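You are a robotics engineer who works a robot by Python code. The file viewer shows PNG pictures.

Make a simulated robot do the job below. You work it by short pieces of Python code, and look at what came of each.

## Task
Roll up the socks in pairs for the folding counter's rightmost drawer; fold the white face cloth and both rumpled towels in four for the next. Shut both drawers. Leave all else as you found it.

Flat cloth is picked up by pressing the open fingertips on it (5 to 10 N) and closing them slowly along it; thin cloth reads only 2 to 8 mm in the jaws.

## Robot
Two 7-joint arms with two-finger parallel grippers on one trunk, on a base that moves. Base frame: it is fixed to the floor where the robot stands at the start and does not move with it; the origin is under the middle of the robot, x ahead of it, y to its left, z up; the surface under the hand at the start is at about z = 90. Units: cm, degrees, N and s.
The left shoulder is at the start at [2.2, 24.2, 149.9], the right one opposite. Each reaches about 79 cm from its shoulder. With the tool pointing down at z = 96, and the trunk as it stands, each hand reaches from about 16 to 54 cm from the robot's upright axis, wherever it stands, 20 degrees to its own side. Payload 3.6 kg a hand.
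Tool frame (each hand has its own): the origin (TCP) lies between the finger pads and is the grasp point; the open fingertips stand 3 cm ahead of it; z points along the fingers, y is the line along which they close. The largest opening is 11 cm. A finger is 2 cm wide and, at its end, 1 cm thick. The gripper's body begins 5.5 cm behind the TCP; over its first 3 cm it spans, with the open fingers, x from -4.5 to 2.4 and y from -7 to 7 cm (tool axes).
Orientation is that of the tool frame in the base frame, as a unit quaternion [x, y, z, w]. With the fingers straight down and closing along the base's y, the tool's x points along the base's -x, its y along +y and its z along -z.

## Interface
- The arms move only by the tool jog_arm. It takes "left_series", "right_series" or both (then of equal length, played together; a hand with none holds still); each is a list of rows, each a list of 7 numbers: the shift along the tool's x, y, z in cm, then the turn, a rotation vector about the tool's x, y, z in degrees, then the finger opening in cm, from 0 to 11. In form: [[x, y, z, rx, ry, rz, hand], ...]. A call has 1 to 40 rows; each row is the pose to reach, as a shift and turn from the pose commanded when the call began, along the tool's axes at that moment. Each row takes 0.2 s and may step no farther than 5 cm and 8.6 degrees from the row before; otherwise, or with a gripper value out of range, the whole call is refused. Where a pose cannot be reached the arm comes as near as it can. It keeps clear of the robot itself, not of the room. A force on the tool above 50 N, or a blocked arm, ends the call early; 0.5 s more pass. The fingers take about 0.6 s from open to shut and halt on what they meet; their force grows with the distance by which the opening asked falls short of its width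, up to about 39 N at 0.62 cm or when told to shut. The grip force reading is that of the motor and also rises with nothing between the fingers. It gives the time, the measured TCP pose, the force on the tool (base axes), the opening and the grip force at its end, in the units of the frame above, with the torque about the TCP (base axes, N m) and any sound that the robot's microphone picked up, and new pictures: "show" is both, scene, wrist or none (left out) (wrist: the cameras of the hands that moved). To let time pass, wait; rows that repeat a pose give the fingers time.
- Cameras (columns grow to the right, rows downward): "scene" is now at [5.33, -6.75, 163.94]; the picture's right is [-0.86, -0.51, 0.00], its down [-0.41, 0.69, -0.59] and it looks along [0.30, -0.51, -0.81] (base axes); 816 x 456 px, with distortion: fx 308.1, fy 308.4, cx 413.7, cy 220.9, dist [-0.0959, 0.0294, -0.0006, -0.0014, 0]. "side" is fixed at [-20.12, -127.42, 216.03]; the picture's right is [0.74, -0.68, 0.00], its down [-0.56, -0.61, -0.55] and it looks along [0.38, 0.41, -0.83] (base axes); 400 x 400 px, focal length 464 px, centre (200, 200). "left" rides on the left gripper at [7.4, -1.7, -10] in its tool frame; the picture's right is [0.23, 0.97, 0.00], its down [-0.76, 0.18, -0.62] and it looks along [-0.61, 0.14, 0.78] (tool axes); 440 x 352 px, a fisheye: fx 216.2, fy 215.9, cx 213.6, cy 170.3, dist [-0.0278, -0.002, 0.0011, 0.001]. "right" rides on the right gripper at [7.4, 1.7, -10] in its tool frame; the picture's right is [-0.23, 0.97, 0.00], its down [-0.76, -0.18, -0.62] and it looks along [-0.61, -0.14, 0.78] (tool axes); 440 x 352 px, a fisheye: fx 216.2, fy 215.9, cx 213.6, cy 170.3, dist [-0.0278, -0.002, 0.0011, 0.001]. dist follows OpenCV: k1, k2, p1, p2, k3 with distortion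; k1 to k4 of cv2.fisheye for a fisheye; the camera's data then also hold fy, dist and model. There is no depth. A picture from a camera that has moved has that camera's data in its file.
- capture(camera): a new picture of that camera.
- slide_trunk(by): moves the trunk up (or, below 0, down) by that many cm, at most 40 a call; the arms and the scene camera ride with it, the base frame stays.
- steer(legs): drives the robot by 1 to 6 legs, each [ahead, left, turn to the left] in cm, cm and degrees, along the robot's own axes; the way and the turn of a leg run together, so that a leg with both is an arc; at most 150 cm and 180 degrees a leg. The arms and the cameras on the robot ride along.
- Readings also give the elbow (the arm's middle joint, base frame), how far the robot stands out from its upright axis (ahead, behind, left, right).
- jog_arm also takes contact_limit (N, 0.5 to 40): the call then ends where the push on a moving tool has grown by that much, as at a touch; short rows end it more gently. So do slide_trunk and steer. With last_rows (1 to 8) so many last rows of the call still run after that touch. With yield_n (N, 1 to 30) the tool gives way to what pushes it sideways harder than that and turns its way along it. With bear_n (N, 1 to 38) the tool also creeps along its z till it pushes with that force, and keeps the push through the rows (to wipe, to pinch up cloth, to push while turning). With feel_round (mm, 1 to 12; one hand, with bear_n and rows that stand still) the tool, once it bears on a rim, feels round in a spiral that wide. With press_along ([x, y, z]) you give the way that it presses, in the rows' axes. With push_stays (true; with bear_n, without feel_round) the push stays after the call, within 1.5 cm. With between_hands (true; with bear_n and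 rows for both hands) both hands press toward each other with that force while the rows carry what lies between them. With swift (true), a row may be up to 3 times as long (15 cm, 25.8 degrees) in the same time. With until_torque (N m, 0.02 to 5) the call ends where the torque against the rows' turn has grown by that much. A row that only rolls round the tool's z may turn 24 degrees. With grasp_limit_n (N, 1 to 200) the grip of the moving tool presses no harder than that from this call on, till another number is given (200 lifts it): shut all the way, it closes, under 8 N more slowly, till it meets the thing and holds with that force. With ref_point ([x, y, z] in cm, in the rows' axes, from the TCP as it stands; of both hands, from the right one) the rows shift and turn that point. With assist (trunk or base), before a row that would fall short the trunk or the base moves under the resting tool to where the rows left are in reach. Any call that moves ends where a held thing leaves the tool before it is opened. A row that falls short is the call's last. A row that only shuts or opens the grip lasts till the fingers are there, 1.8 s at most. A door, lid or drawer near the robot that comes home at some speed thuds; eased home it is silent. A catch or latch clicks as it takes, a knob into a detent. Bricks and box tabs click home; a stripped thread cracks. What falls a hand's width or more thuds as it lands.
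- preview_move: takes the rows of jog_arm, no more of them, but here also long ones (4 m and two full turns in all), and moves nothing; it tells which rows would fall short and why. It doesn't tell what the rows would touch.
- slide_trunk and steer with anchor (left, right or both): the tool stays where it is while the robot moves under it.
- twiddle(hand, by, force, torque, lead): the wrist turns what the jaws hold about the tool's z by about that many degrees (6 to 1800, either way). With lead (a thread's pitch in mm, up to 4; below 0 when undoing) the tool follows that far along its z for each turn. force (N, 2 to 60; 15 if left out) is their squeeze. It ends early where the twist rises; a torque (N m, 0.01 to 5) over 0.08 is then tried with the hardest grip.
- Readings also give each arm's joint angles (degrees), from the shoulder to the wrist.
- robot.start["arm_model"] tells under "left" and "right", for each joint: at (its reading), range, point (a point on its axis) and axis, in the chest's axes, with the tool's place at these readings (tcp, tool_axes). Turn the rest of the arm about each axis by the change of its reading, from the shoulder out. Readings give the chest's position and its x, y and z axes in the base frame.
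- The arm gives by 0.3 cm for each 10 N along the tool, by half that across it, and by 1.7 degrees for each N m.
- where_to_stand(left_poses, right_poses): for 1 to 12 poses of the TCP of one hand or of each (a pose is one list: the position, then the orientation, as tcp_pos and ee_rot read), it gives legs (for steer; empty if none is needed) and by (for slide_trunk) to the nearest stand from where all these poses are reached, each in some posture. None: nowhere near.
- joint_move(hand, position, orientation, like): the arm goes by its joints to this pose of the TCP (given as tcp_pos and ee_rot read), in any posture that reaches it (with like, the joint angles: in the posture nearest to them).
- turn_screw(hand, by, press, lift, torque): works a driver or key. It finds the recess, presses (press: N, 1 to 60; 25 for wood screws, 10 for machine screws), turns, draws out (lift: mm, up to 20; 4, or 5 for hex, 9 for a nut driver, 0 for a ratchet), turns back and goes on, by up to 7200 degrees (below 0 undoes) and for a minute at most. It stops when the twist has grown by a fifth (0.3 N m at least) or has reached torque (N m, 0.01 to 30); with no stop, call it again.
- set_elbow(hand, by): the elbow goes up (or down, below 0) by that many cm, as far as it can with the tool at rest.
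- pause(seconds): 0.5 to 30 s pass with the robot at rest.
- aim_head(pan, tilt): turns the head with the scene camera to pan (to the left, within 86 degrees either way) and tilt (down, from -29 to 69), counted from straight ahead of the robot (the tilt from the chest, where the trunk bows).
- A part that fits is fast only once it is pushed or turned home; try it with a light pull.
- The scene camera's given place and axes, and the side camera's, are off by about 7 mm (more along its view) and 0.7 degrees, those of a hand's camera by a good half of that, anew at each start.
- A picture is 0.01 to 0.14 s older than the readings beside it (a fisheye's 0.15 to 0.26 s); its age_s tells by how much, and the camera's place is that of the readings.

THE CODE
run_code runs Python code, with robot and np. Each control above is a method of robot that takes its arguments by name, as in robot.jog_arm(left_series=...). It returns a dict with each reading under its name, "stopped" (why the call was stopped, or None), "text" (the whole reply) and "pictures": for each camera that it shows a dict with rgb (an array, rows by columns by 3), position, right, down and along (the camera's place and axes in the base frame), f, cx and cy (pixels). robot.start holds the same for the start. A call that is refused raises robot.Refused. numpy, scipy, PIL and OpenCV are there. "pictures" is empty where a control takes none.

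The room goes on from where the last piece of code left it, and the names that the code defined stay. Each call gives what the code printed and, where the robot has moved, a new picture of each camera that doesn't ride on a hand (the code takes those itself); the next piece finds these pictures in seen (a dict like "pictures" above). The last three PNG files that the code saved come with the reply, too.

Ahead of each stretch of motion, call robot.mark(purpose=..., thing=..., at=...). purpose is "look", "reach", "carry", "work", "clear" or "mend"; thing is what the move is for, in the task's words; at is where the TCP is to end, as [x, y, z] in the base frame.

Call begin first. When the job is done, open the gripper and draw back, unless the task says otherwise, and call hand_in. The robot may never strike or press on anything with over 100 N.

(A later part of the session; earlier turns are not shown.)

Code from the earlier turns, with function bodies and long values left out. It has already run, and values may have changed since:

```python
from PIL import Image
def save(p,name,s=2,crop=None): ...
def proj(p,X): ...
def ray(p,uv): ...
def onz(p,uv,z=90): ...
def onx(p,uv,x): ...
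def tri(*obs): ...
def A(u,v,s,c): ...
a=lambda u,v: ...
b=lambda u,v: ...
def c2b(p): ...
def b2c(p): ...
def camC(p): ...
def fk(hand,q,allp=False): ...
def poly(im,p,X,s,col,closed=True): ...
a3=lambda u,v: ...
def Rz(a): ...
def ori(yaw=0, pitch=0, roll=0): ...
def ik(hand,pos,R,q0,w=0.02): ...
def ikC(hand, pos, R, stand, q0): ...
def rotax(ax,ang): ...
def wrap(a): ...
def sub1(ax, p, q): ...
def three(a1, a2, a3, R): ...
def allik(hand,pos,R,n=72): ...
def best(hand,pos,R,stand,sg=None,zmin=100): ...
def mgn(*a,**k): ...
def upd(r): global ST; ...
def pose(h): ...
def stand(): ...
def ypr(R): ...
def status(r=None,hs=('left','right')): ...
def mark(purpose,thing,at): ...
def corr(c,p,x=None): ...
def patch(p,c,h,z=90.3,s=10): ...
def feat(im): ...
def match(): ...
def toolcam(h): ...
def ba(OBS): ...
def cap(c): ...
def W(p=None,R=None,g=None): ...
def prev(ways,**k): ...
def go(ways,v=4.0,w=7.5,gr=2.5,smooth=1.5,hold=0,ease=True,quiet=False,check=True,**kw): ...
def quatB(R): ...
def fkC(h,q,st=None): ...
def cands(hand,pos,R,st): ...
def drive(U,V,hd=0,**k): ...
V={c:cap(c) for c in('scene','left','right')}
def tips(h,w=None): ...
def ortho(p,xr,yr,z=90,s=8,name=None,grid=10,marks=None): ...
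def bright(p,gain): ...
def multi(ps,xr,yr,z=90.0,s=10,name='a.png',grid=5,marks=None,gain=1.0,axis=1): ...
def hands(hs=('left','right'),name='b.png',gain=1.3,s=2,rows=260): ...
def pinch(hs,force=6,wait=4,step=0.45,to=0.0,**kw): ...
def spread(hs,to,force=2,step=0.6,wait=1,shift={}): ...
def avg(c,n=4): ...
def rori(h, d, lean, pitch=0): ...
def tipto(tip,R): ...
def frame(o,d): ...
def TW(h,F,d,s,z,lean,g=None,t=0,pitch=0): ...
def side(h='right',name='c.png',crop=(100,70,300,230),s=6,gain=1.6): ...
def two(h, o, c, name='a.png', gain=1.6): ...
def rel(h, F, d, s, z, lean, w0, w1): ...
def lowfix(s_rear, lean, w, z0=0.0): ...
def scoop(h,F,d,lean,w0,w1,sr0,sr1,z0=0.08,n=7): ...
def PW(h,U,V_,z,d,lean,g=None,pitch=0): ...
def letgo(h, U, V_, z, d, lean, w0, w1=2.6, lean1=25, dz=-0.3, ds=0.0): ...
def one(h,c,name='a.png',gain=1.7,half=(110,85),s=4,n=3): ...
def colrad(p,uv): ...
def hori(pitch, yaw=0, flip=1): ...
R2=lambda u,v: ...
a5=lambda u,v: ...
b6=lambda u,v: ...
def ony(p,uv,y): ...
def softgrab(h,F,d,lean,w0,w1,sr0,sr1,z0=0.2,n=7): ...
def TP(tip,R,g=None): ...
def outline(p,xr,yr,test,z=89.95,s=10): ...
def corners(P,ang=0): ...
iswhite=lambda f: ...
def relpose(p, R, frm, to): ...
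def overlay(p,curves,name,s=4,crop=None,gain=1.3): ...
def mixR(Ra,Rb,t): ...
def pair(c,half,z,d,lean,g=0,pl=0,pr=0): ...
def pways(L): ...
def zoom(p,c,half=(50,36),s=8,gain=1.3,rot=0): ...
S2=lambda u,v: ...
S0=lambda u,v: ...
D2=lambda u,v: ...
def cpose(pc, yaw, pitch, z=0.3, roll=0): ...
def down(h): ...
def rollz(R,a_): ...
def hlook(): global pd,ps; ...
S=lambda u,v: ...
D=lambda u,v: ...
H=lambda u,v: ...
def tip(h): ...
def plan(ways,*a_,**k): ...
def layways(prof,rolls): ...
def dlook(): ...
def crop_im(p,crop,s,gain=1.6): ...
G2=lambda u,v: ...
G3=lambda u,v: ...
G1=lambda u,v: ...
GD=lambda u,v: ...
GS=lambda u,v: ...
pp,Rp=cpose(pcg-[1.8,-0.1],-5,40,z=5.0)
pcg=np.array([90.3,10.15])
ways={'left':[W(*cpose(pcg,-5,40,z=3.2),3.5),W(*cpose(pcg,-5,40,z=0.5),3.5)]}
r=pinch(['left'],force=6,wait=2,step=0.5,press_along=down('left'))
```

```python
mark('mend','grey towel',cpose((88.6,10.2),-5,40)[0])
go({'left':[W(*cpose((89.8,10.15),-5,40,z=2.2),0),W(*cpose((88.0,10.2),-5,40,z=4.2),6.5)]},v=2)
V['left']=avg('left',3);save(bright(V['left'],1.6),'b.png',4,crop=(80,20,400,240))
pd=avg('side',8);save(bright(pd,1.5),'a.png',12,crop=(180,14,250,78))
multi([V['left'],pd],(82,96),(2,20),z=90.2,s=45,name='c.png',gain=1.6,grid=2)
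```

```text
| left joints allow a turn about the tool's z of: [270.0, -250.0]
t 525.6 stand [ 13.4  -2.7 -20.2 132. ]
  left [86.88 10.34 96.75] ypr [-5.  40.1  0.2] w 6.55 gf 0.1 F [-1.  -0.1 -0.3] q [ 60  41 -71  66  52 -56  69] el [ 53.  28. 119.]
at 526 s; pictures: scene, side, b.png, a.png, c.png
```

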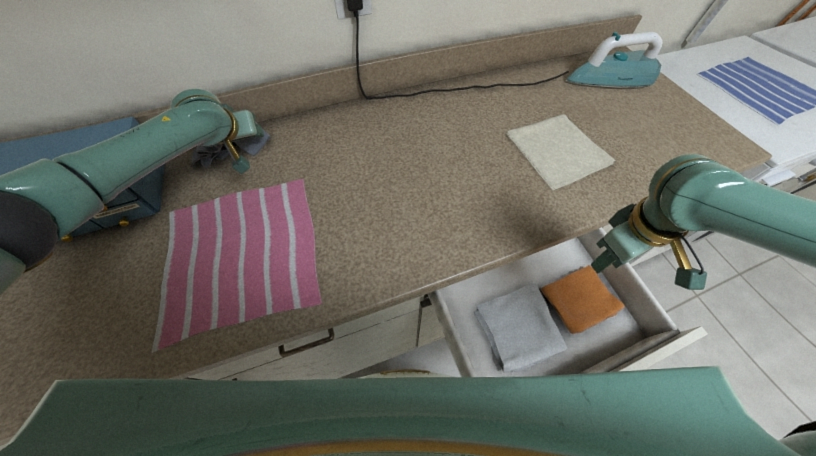

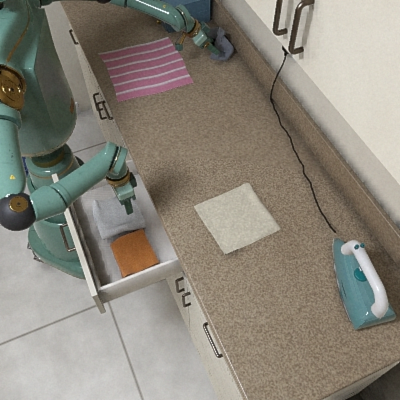

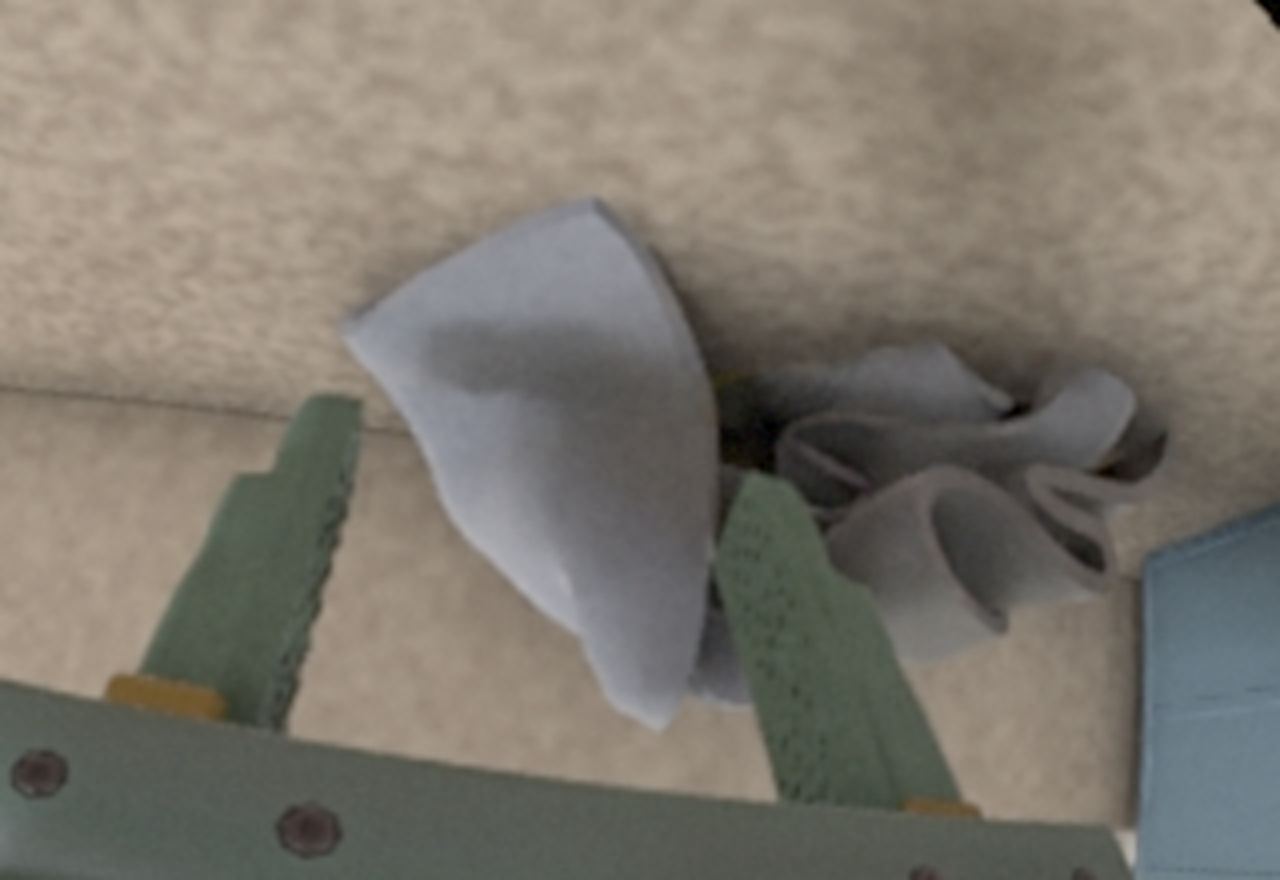

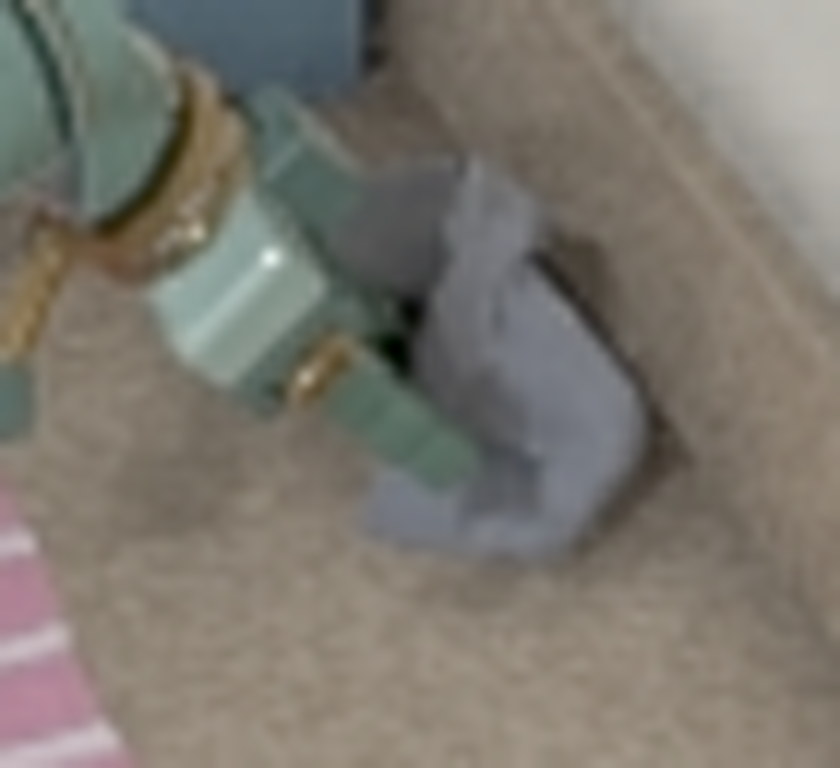

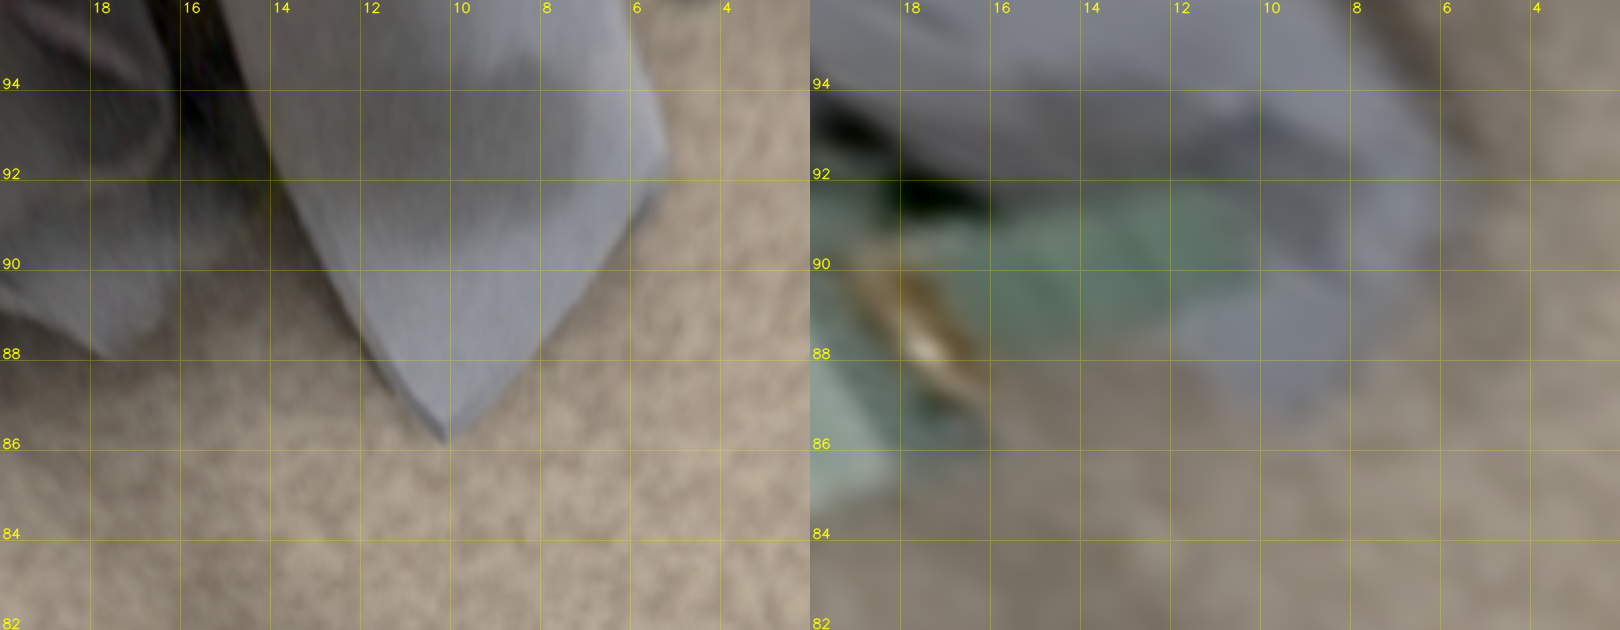

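```python
pcg=np.array([88.9,9.8])
go({'left':[W(*cpose(pcg,-5,40,z=0.2),7.0)]},v=1.5,quiet=True)
r=pinch(['left'],force=3,wait=2,step=0.8,press_along=down('left'))
V['left']=avg('left',3);save(bright(V['left'],1.6),'b.png',4,crop=(80,40,400,240))
save(bright(avg('side',6),1.5),'a.png',12,crop=(180,14,250,78))
```

```text
| left_mean force: [-1.38, 1.4, 2.98]
  | right_mean force: [-0.47, -0.27, -0.5]
  | left joints allow a turn about the tool's z of: [270.0, -250.0]
t 539.8 stand [ 13.4  -2.7 -20.2 132. ]
  left [87.67  9.97 92.61] ypr [-4.9 40.   0.1] w 0.59 gf 5.5 F [-1.7  1.   3.5] q [ 59  35 -72  54  49 -48  64] el [ 53.  25. 117.]
at 540 s; pictures: scene, side, b.png, a.png
```

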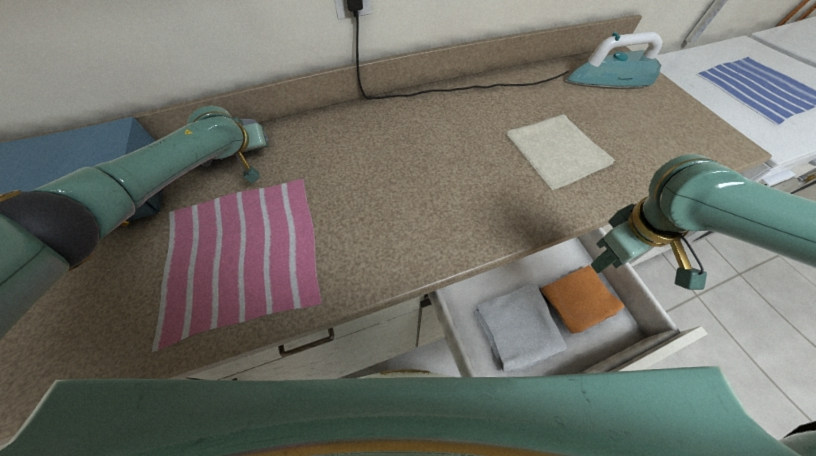

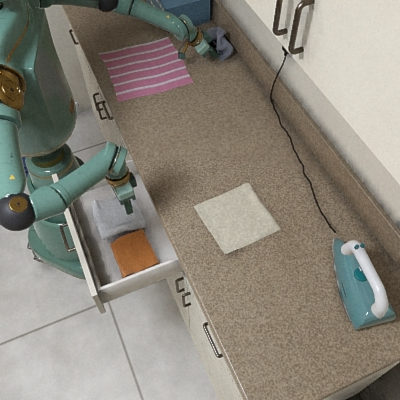

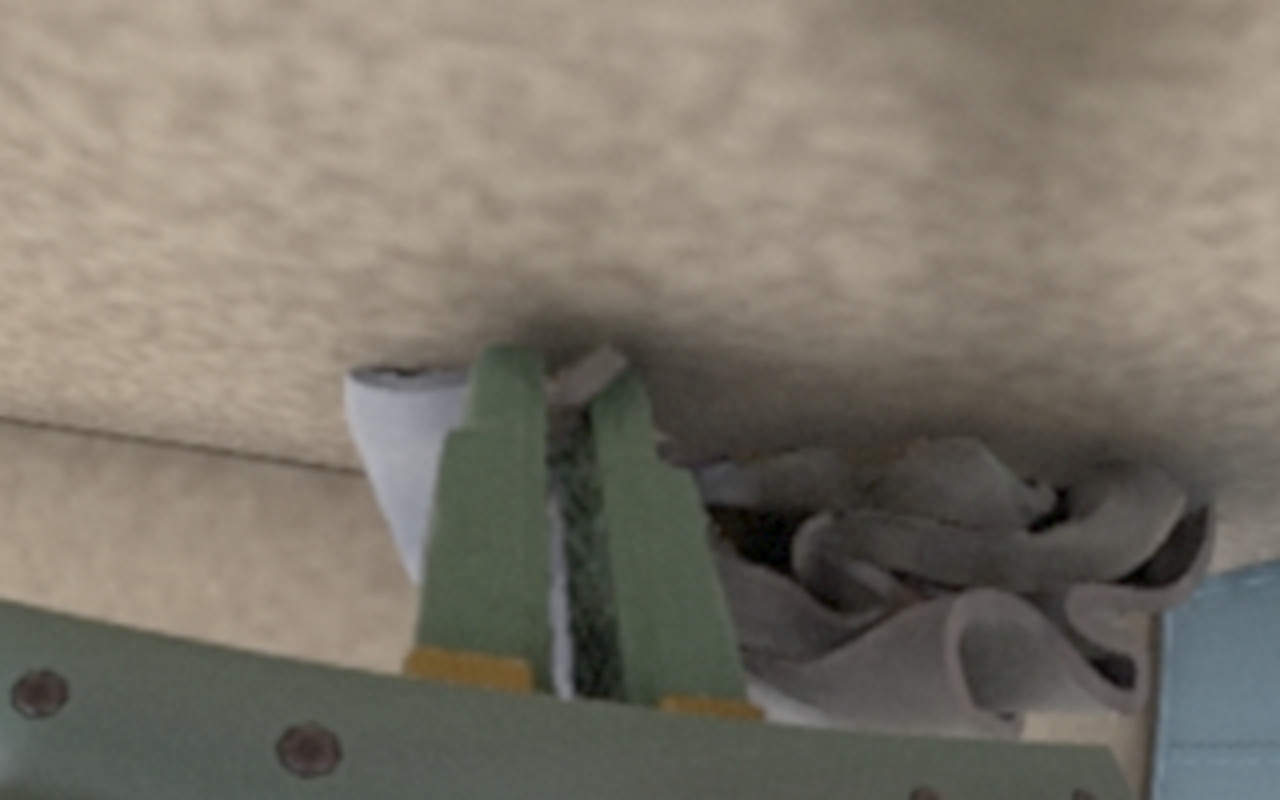

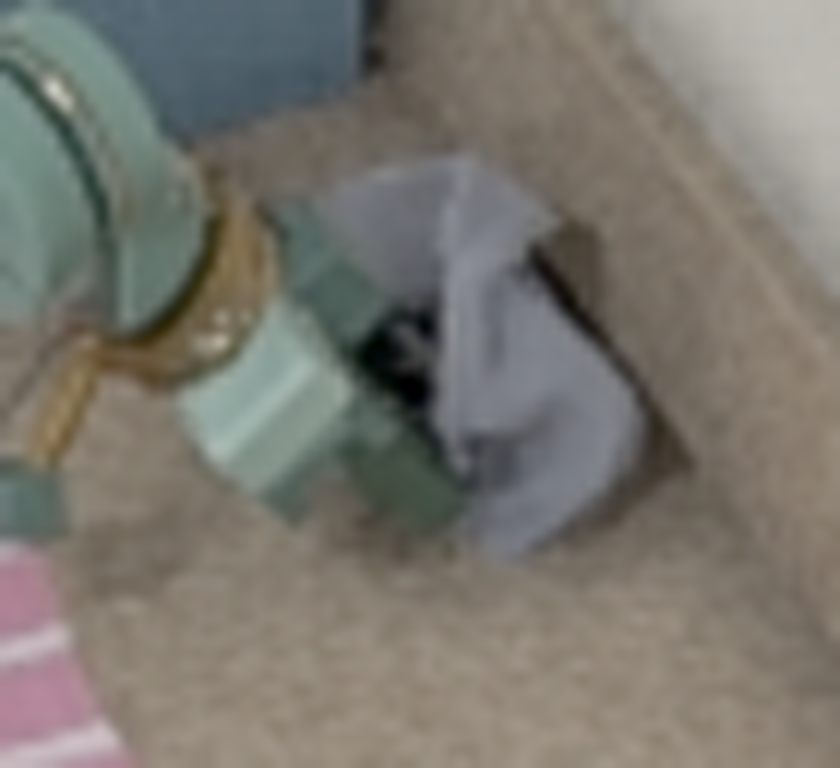

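```python
ways={'left':[TP((89,9,95),ori(-6,40)),TP((85,1,106),ori(-12,42)),TP((77,-12,119),ori(-20,44)),TP((63,-21,131),ori(-25,45))]}
r=prev(ways,v=3)
if 'every row' in r['text']:
    mark('carry','grey towel',ways['left'][-1][0])
    go(ways,v=2.8)
```

```text
22 rows: every row is in reach
  | left joints allow a turn about the tool's z of: [300.0, -50.0]
t 544.9 stand [ 13.4  -2.7 -20.2 132. ]
  left [ 61.25 -20.07 133.13] ypr [-24.7  44.5   0. ] w 0.59 gf 5.5 F [-1.   0.1 -0.5] q [ 100   13  -71  100  100 -125  117] el [ 56.  12. 137.]
at 545 s; pictures: scene, side
```

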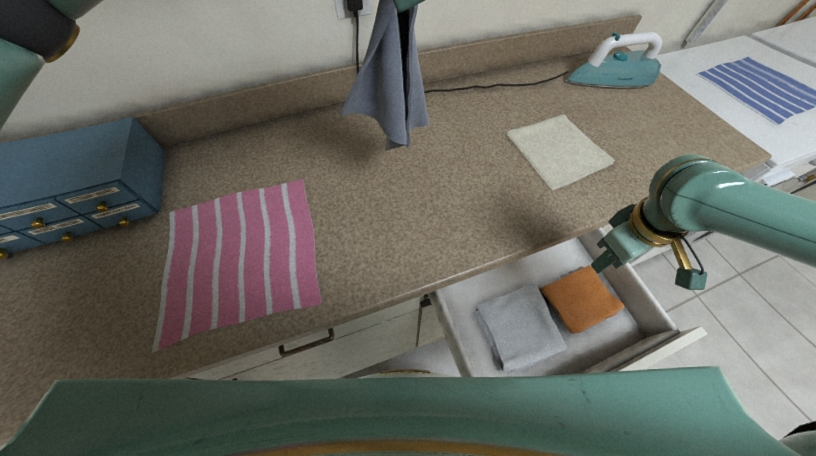

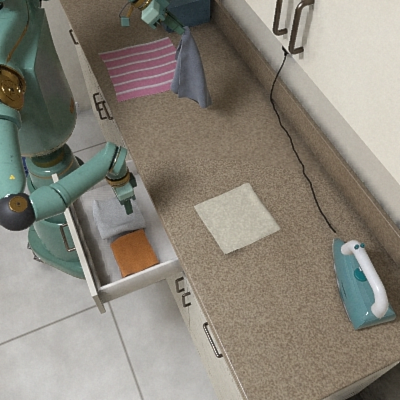

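```python
ps=avg('scene',3);pd=avg('side',6);V['left']=avg('left',2)
Image.fromarray(np.concatenate([crop_im(ps,(330,0,490,200),5,1.6),crop_im(pd,(140,5,240,130),8,1.3)],1)).save('a.png')
save(bright(V['left'],1.3),'c.png',4,crop=(100,0,340,200))
```

```text
at 552 s; pictures: a.png, c.png
```

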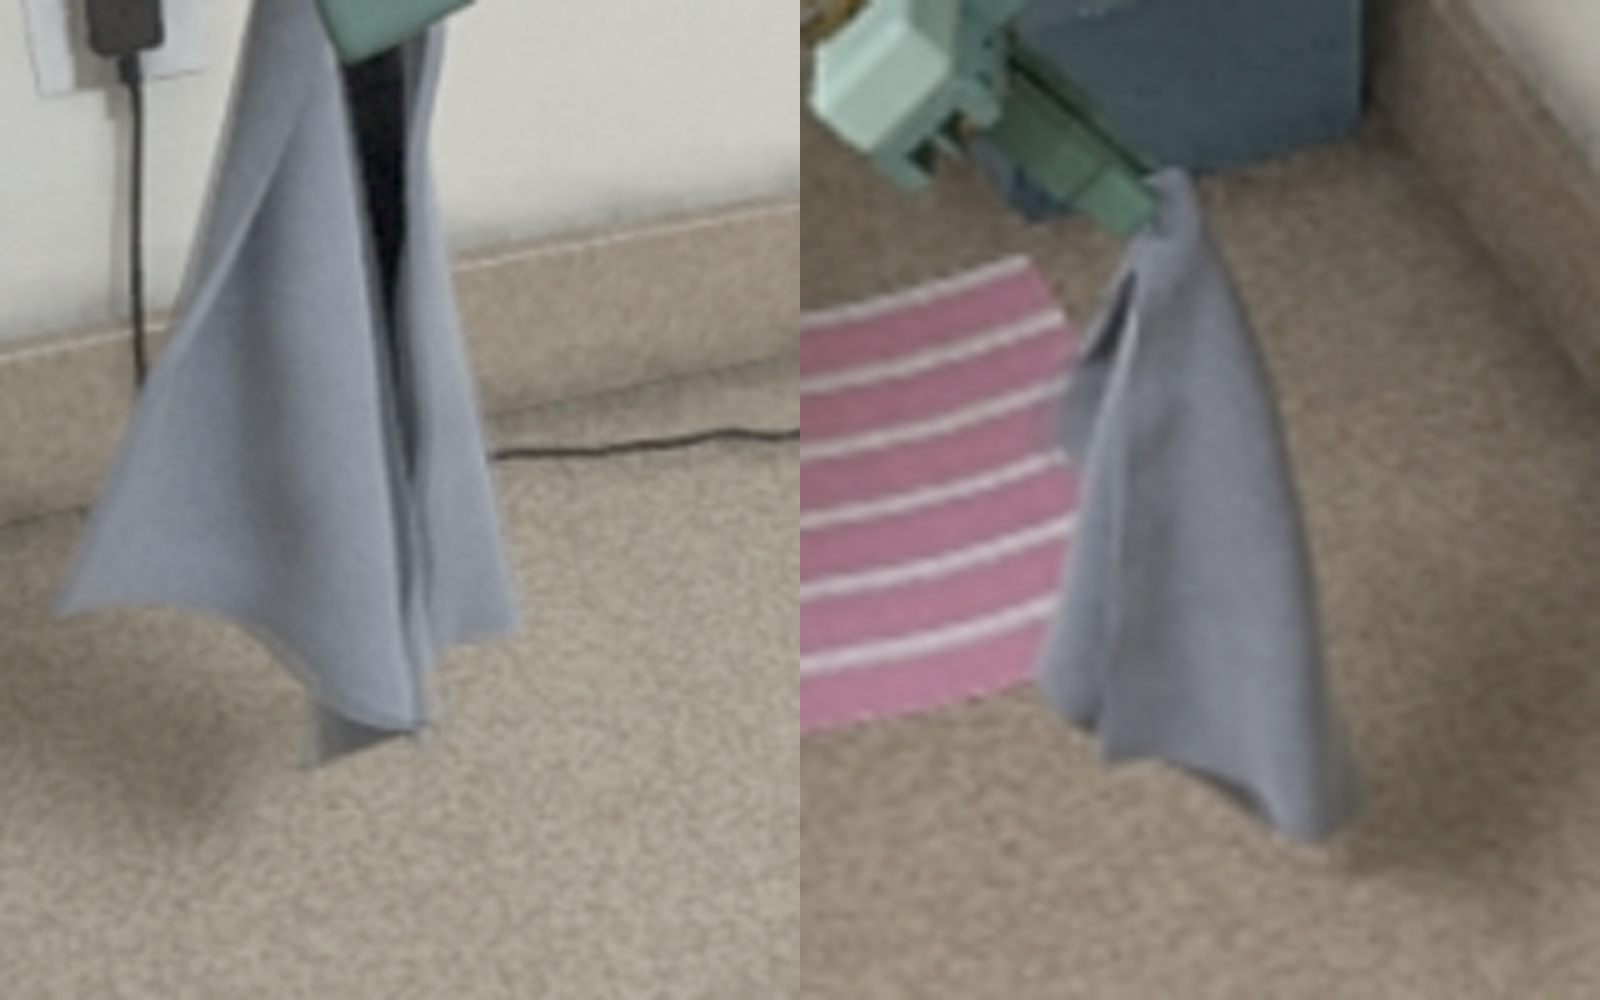

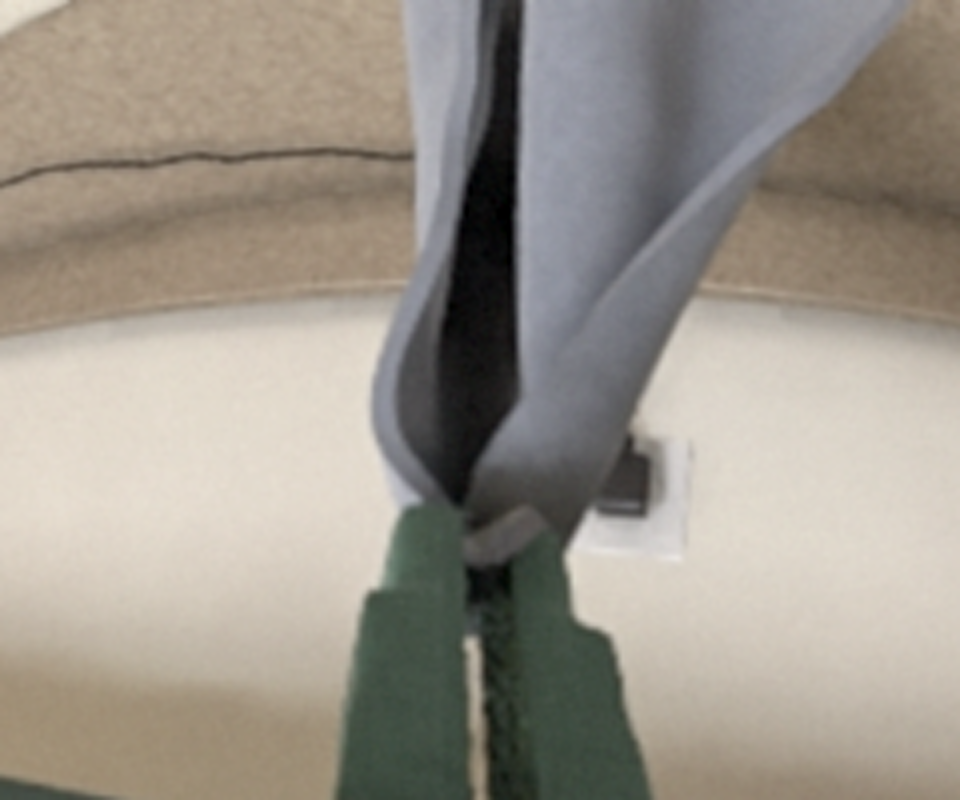

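```python
ps=avg('scene',4);pd=avg('side',10)
Image.fromarray(np.concatenate([crop_im(ps,(335,80,435,165),10,1.8),crop_im(pd,(165,65,215,115),17,1.5)],1)).save('a.png')
```

```text
at 552 s; pictures: a.png
```

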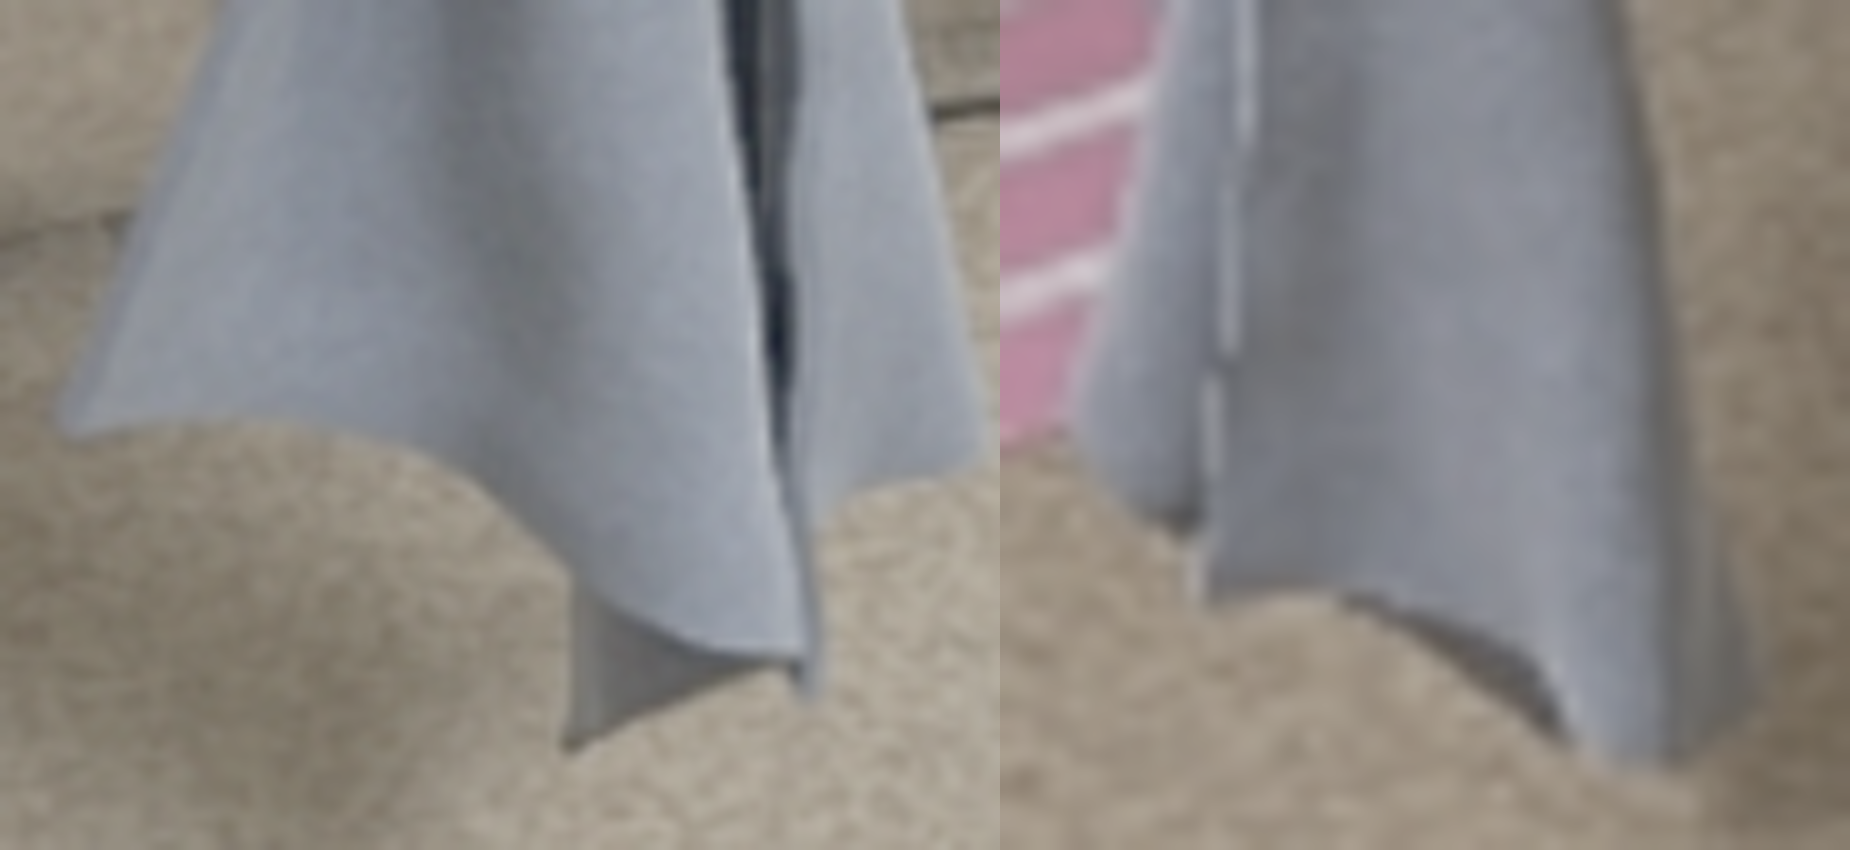

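```python
S=lambda u,v:(ps,A(u,v,10,(335,80)));D=lambda u,v:(pd,A(u-1000,v,17,(165,65)))
GA=tri(S(812,702),D(1200,603));print('GA',GA,np.linalg.norm(GA[0]-tip('left')))
def along(o,poly,F):
    poly=np.array(poly,float)
    return min((tri(o,F(*(poly[i]+(poly[i+1]-poly[i])*t))) for i in range(len(poly)-1) for t in np.linspace(0,1,25)),key=lambda x:x[1][0])
hemS=[(818,690),(822,600),(825,520),(860,490),(920,480),(985,455)]
for uv in[(1260,598),(1330,595),(1450,615),(1540,670),(1600,765)]: print('hem',along(D(*uv),hemS,S))
print('lobe',along(D(1180,530),[(600,600),(700,650),(795,660)],S),along(D(1100,480),[(480,490),(600,600),(700,650),(795,660)],S))
print('edge up',along(D(1215,420),[(815,690),(800,500),(790,300),(800,50)],S),along(D(1245,100),[(815,690),(800,500),(790,300),(800,0)],S))
print('low corner',tri(S(570,752),D(1575,750)),' B corner',onx(ps,A(55,428,10,(335,80)),64))
```

```text
GA (array([ 59.32, -21.88, 105.74]), array([0., 0.])) 25.55908182640442
hem (array([ 60.36, -22.44, 105.95]), array([0., 0.]))
hem (array([ 61.61, -22.97, 105.98]), array([0.01, 0.01]))
hem (array([ 63.37, -24.79, 106.36]), array([0., 0.]))
hem (array([ 64.95, -25.49, 104.84]), array([0., 0.]))
hem (array([ 66.45, -24.99, 101.14]), array([0., 0.]))
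lobe (array([ 59.27, -21.16, 107.08]), array([0., 0.])) (array([ 57.87, -20.68, 108.52]), array([0., 0.]))
edge up (array([ 59.89, -21.8 , 110.22]), array([0., 0.])) (array([ 60.75, -22.03, 117.86]), array([0., 0.]))
low corner (array([ 68.19, -20.05,  96.41]), array([0.12, 0.12]))  B corner [[ 64.   -10.59 111.52]]
at 552 s; pictures: none, as the robot has not moved
```

```python
Rg=ori(-10,87);tipg=np.array([61.4,-22.6,106.0])
ways={'right':[W((40,-37,104),ori(-3,40,-3),4),TP(tipg-Rg[:,2]*6.5,Rg,3.0)]}
r=prev(ways)
if 'every row' in r['text']:
    mark('reach','grey towel',tipto(tipg,Rg))
    go(ways)
    ps=avg('scene',3);pd=avg('side',8);V['right']=avg('right',3)
    overlay(V['right'],[[59.32,-21.88,105.74],[61.61,-22.97,105.98],[59.27,-21.16,107.08]],'b.png',5,(100,0,330,230),gain=1.8)
    Image.fromarray(np.concatenate([crop_im(ps,(335,80,455,190),8,1.8),crop_im(pd,(160,65,215,120),16,1.5)],1)).save('a.png')
```

```text
14 rows: every row is in reach
  | right joints allow a turn about the tool's z of: [120.0, -360.0]
t 555.8 stand [ 13.4  -2.7 -20.2 132. ]
  right [ 52.08 -20.95 106.48] ypr [-11.9  86.7   1.6] w 2.91 gf 0.0 F [ 0.7 -0.4 -1.8] q [ 23  24 -70 119 -32 -78  98] el [ 16. -40. 104.]
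at 556 s; pictures: scene, side, b.png, a.png
```

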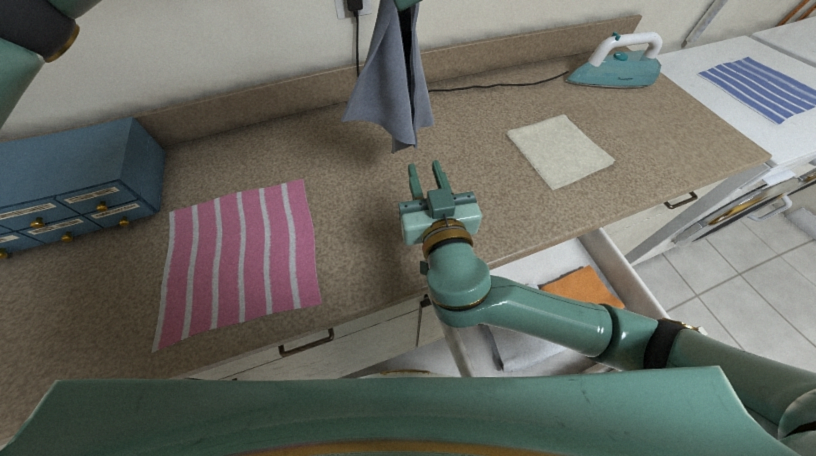

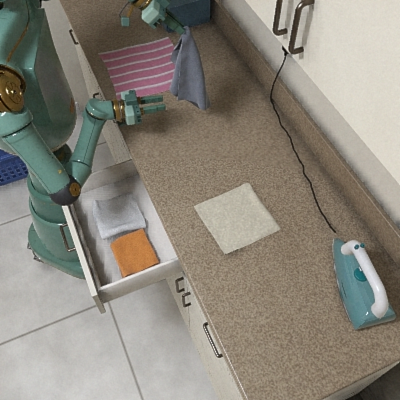

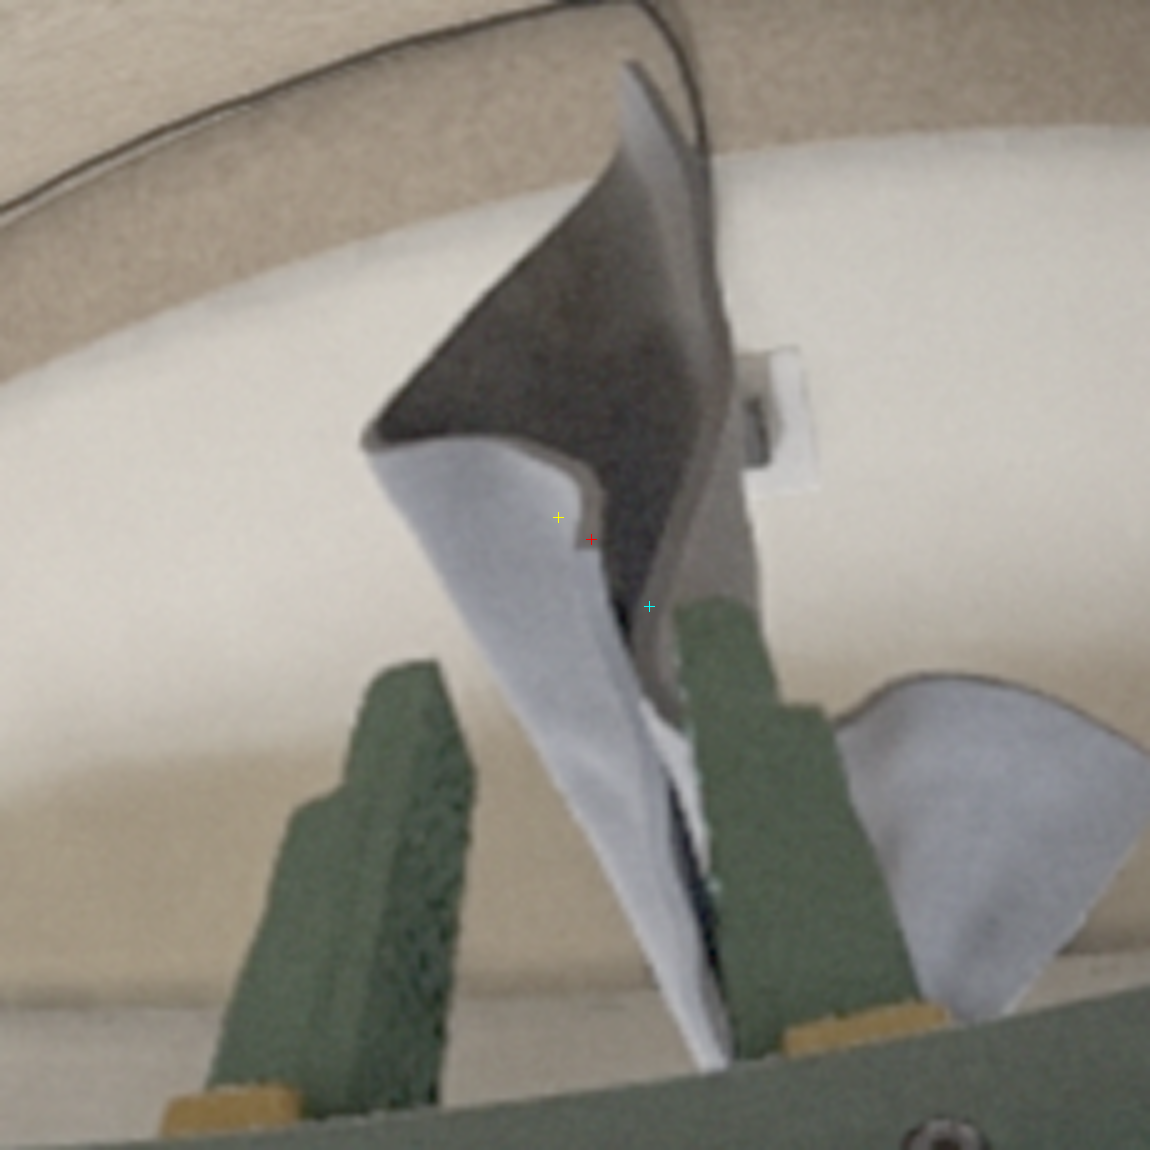

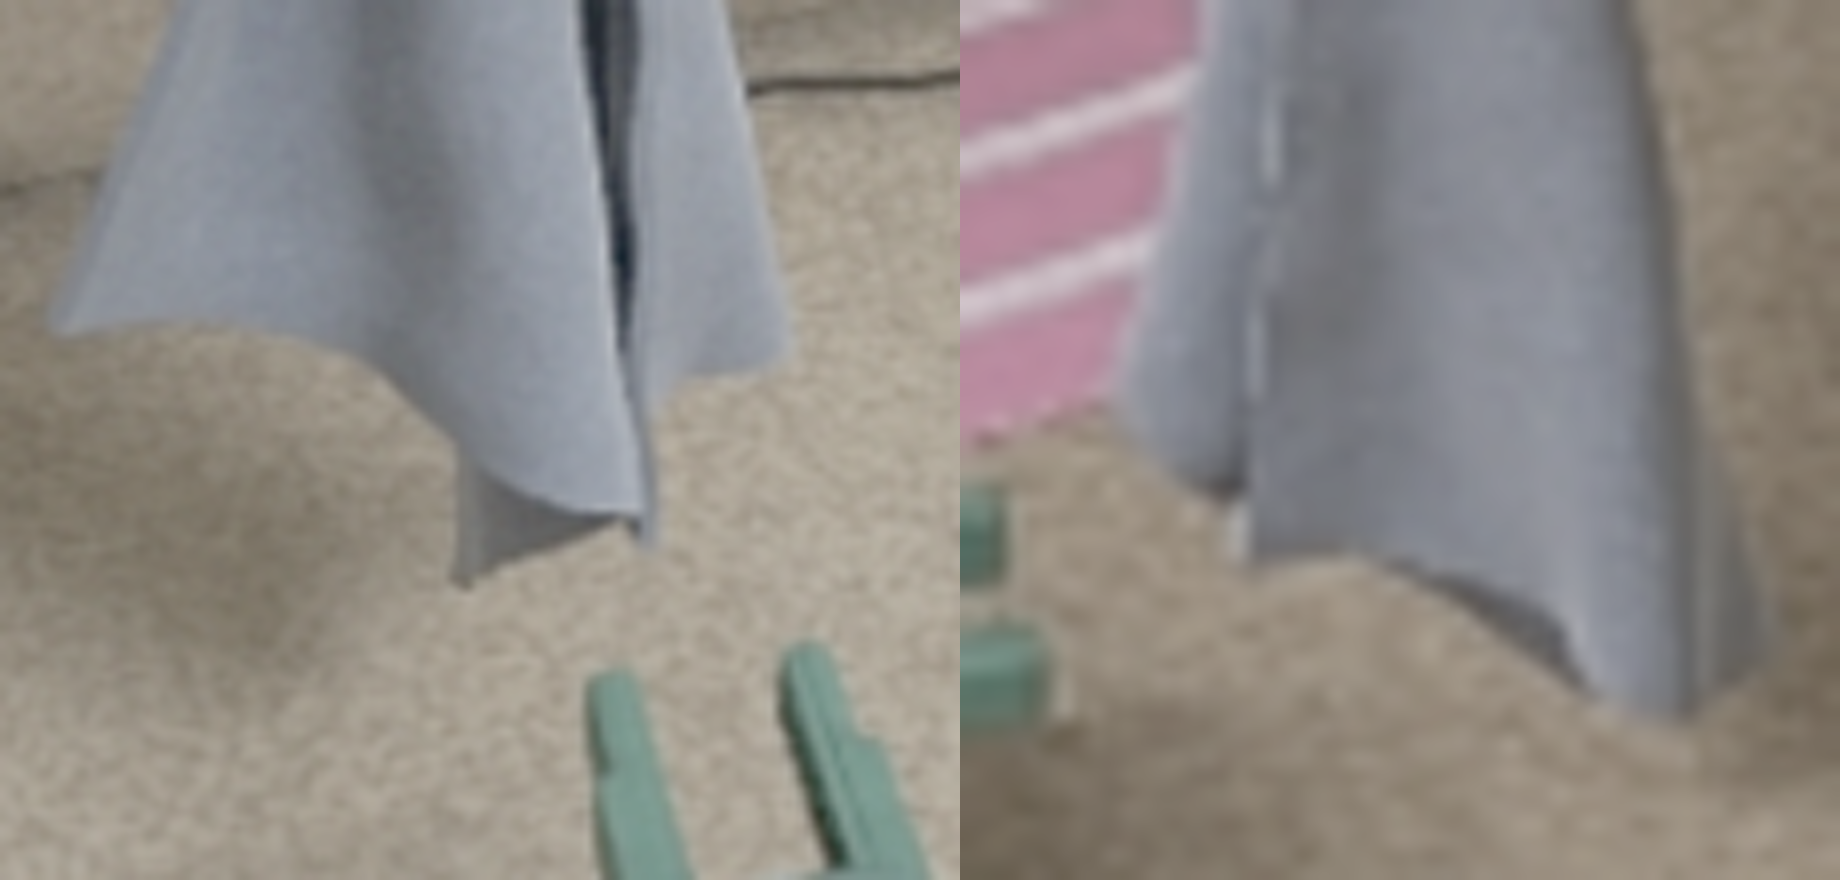

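```python
ph=V['right'];H=lambda u,v:(ph,A(u,v,5,(100,0)));S=lambda u,v:(ps,A(u,v,8,(335,80)));D=lambda u,v:(pd,A(u-960,v,16,(160,65)))
print('GA',tri(H(587,547),S(648,550),D(1243,568)),tri(H(587,547),D(1243,568)))
hemH=[(587,547),(592,490),(575,465),(520,443),(450,440),(370,445)]
for uv in[(1290,562),(1340,556),(1400,562),(1480,585)]: print('hem',along(D(*uv),hemH,H))
lobeH=[(690,725),(655,690),(645,640),(660,560),(690,470),(715,400)]
for uv in[(1135,420),(1180,480),(1225,497)]: print('lobe',along(D(*uv),lobeH,H))
for uv in[(560,503),(600,512),(632,517)]: print('lobeS',along(S(*uv),lobeH,H))
for uv in lobeH[2:]: print(uv,[onx(ph,H(*uv)[1],u).round(1) for u in (59,60,61,62,63)])
```

```text
GA (array([ 59.54, -22.  , 105.85]), array([0.1 , 0.1 , 0.09])) (array([ 59.55, -22.08, 105.91]), array([0.07, 0.07]))
hem (array([ 60.62, -22.06, 105.53]), array([0., 0.]))
hem (array([ 61.66, -22.27, 105.46]), array([0., 0.]))
hem (array([ 62.79, -22.79, 105.28]), array([0., 0.]))
hem (array([ 64.11, -23.9 , 105.09]), array([0.01, 0.01]))
lobe (array([ 58.09, -20.54, 108.94]), array([0.2, 0.2]))
lobe (array([ 58.63, -21.23, 107.91]), array([0., 0.]))
lobe (array([ 59.65, -21.07, 106.89]), array([0., 0.]))
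lobeS (array([ 61.49, -20.59, 105.91]), array([0.01, 0.01]))
lobeS (array([ 60.13, -21.02, 106.71]), array([0.01, 0.01]))
lobeS (array([ 58.16, -20.97, 108.38]), array([0., 0.]))
(645, 640) [array([[ 59. , -21.3, 107.6]]), array([[ 60. , -21.5, 108. ]]), array([[ 61. , -21.8, 108.5]]), array([[ 62. , -22. , 108.9]]), array([[ 63. , -22.2, 109.4]])]
(660, 560) [array([[ 59. , -20.8, 106.2]]), array([[ 60. , -21. , 106.6]]), array([[ 61. , -21.1, 106.9]]), array([[ 62. , -21.3, 107.3]]), array([[ 63. , -21.5, 107.7]])]
(690, 470) [array([[ 59. , -20. , 104.7]]), array([[ 60. , -20.1, 105. ]]), array([[ 61. , -20.3, 105.3]]), array([[ 62. , -20.4, 105.6]]), array([[ 63. , -20.6, 105.9]])]
(715, 400) [array([[ 59. , -19.4, 103.7]]), array([[ 60. , -19.5, 103.9]]), array([[ 61. , -19.6, 104.1]]), array([[ 62. , -19.7, 104.3]]), array([[ 63. , -19.8, 104.5]])]
at 556 s; pictures: none, as the robot has not moved
```

```python
Rg=ori(-3,98);tipg=np.array([61.8,-22.55,106.2])
ways={'right':[TP(tipg-Rg[:,2]*4.0,Rg,2.0),TP(tipg,Rg,2.0)]}
r=prev(ways,v=1.2)
if 'every row' in r['text']:
    go(ways,v=1.2,w=5)
    V['right']=avg('right',3);save(bright(V['right'],1.8),'b.png',6,crop=(130,30,310,210))
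    ps=avg('scene',3);pd=avg('side',6)
    Image.fromarray(np.concatenate([crop_im(ps,(335,80,455,190),8,1.8),crop_im(pd,(160,65,215,120),16,1.5)],1)).save('a.png')
```

```text
8 rows: every row is in reach
  | right joints allow a turn about the tool's z of: [90.0, -350.0]
t 557.8 stand [ 13.4  -2.7 -20.2 132. ]
  right [ 58.91 -22.42 105.79] ypr [ 176.    81.9 -178.9] w 1.93 gf 0.0 F [ 0.7 -0.2 -2.3] q [ 33  24 -72 101 -50 -61 116] el [ 20. -42. 107.]
at 559 s; pictures: scene, side, b.png, a.png
```

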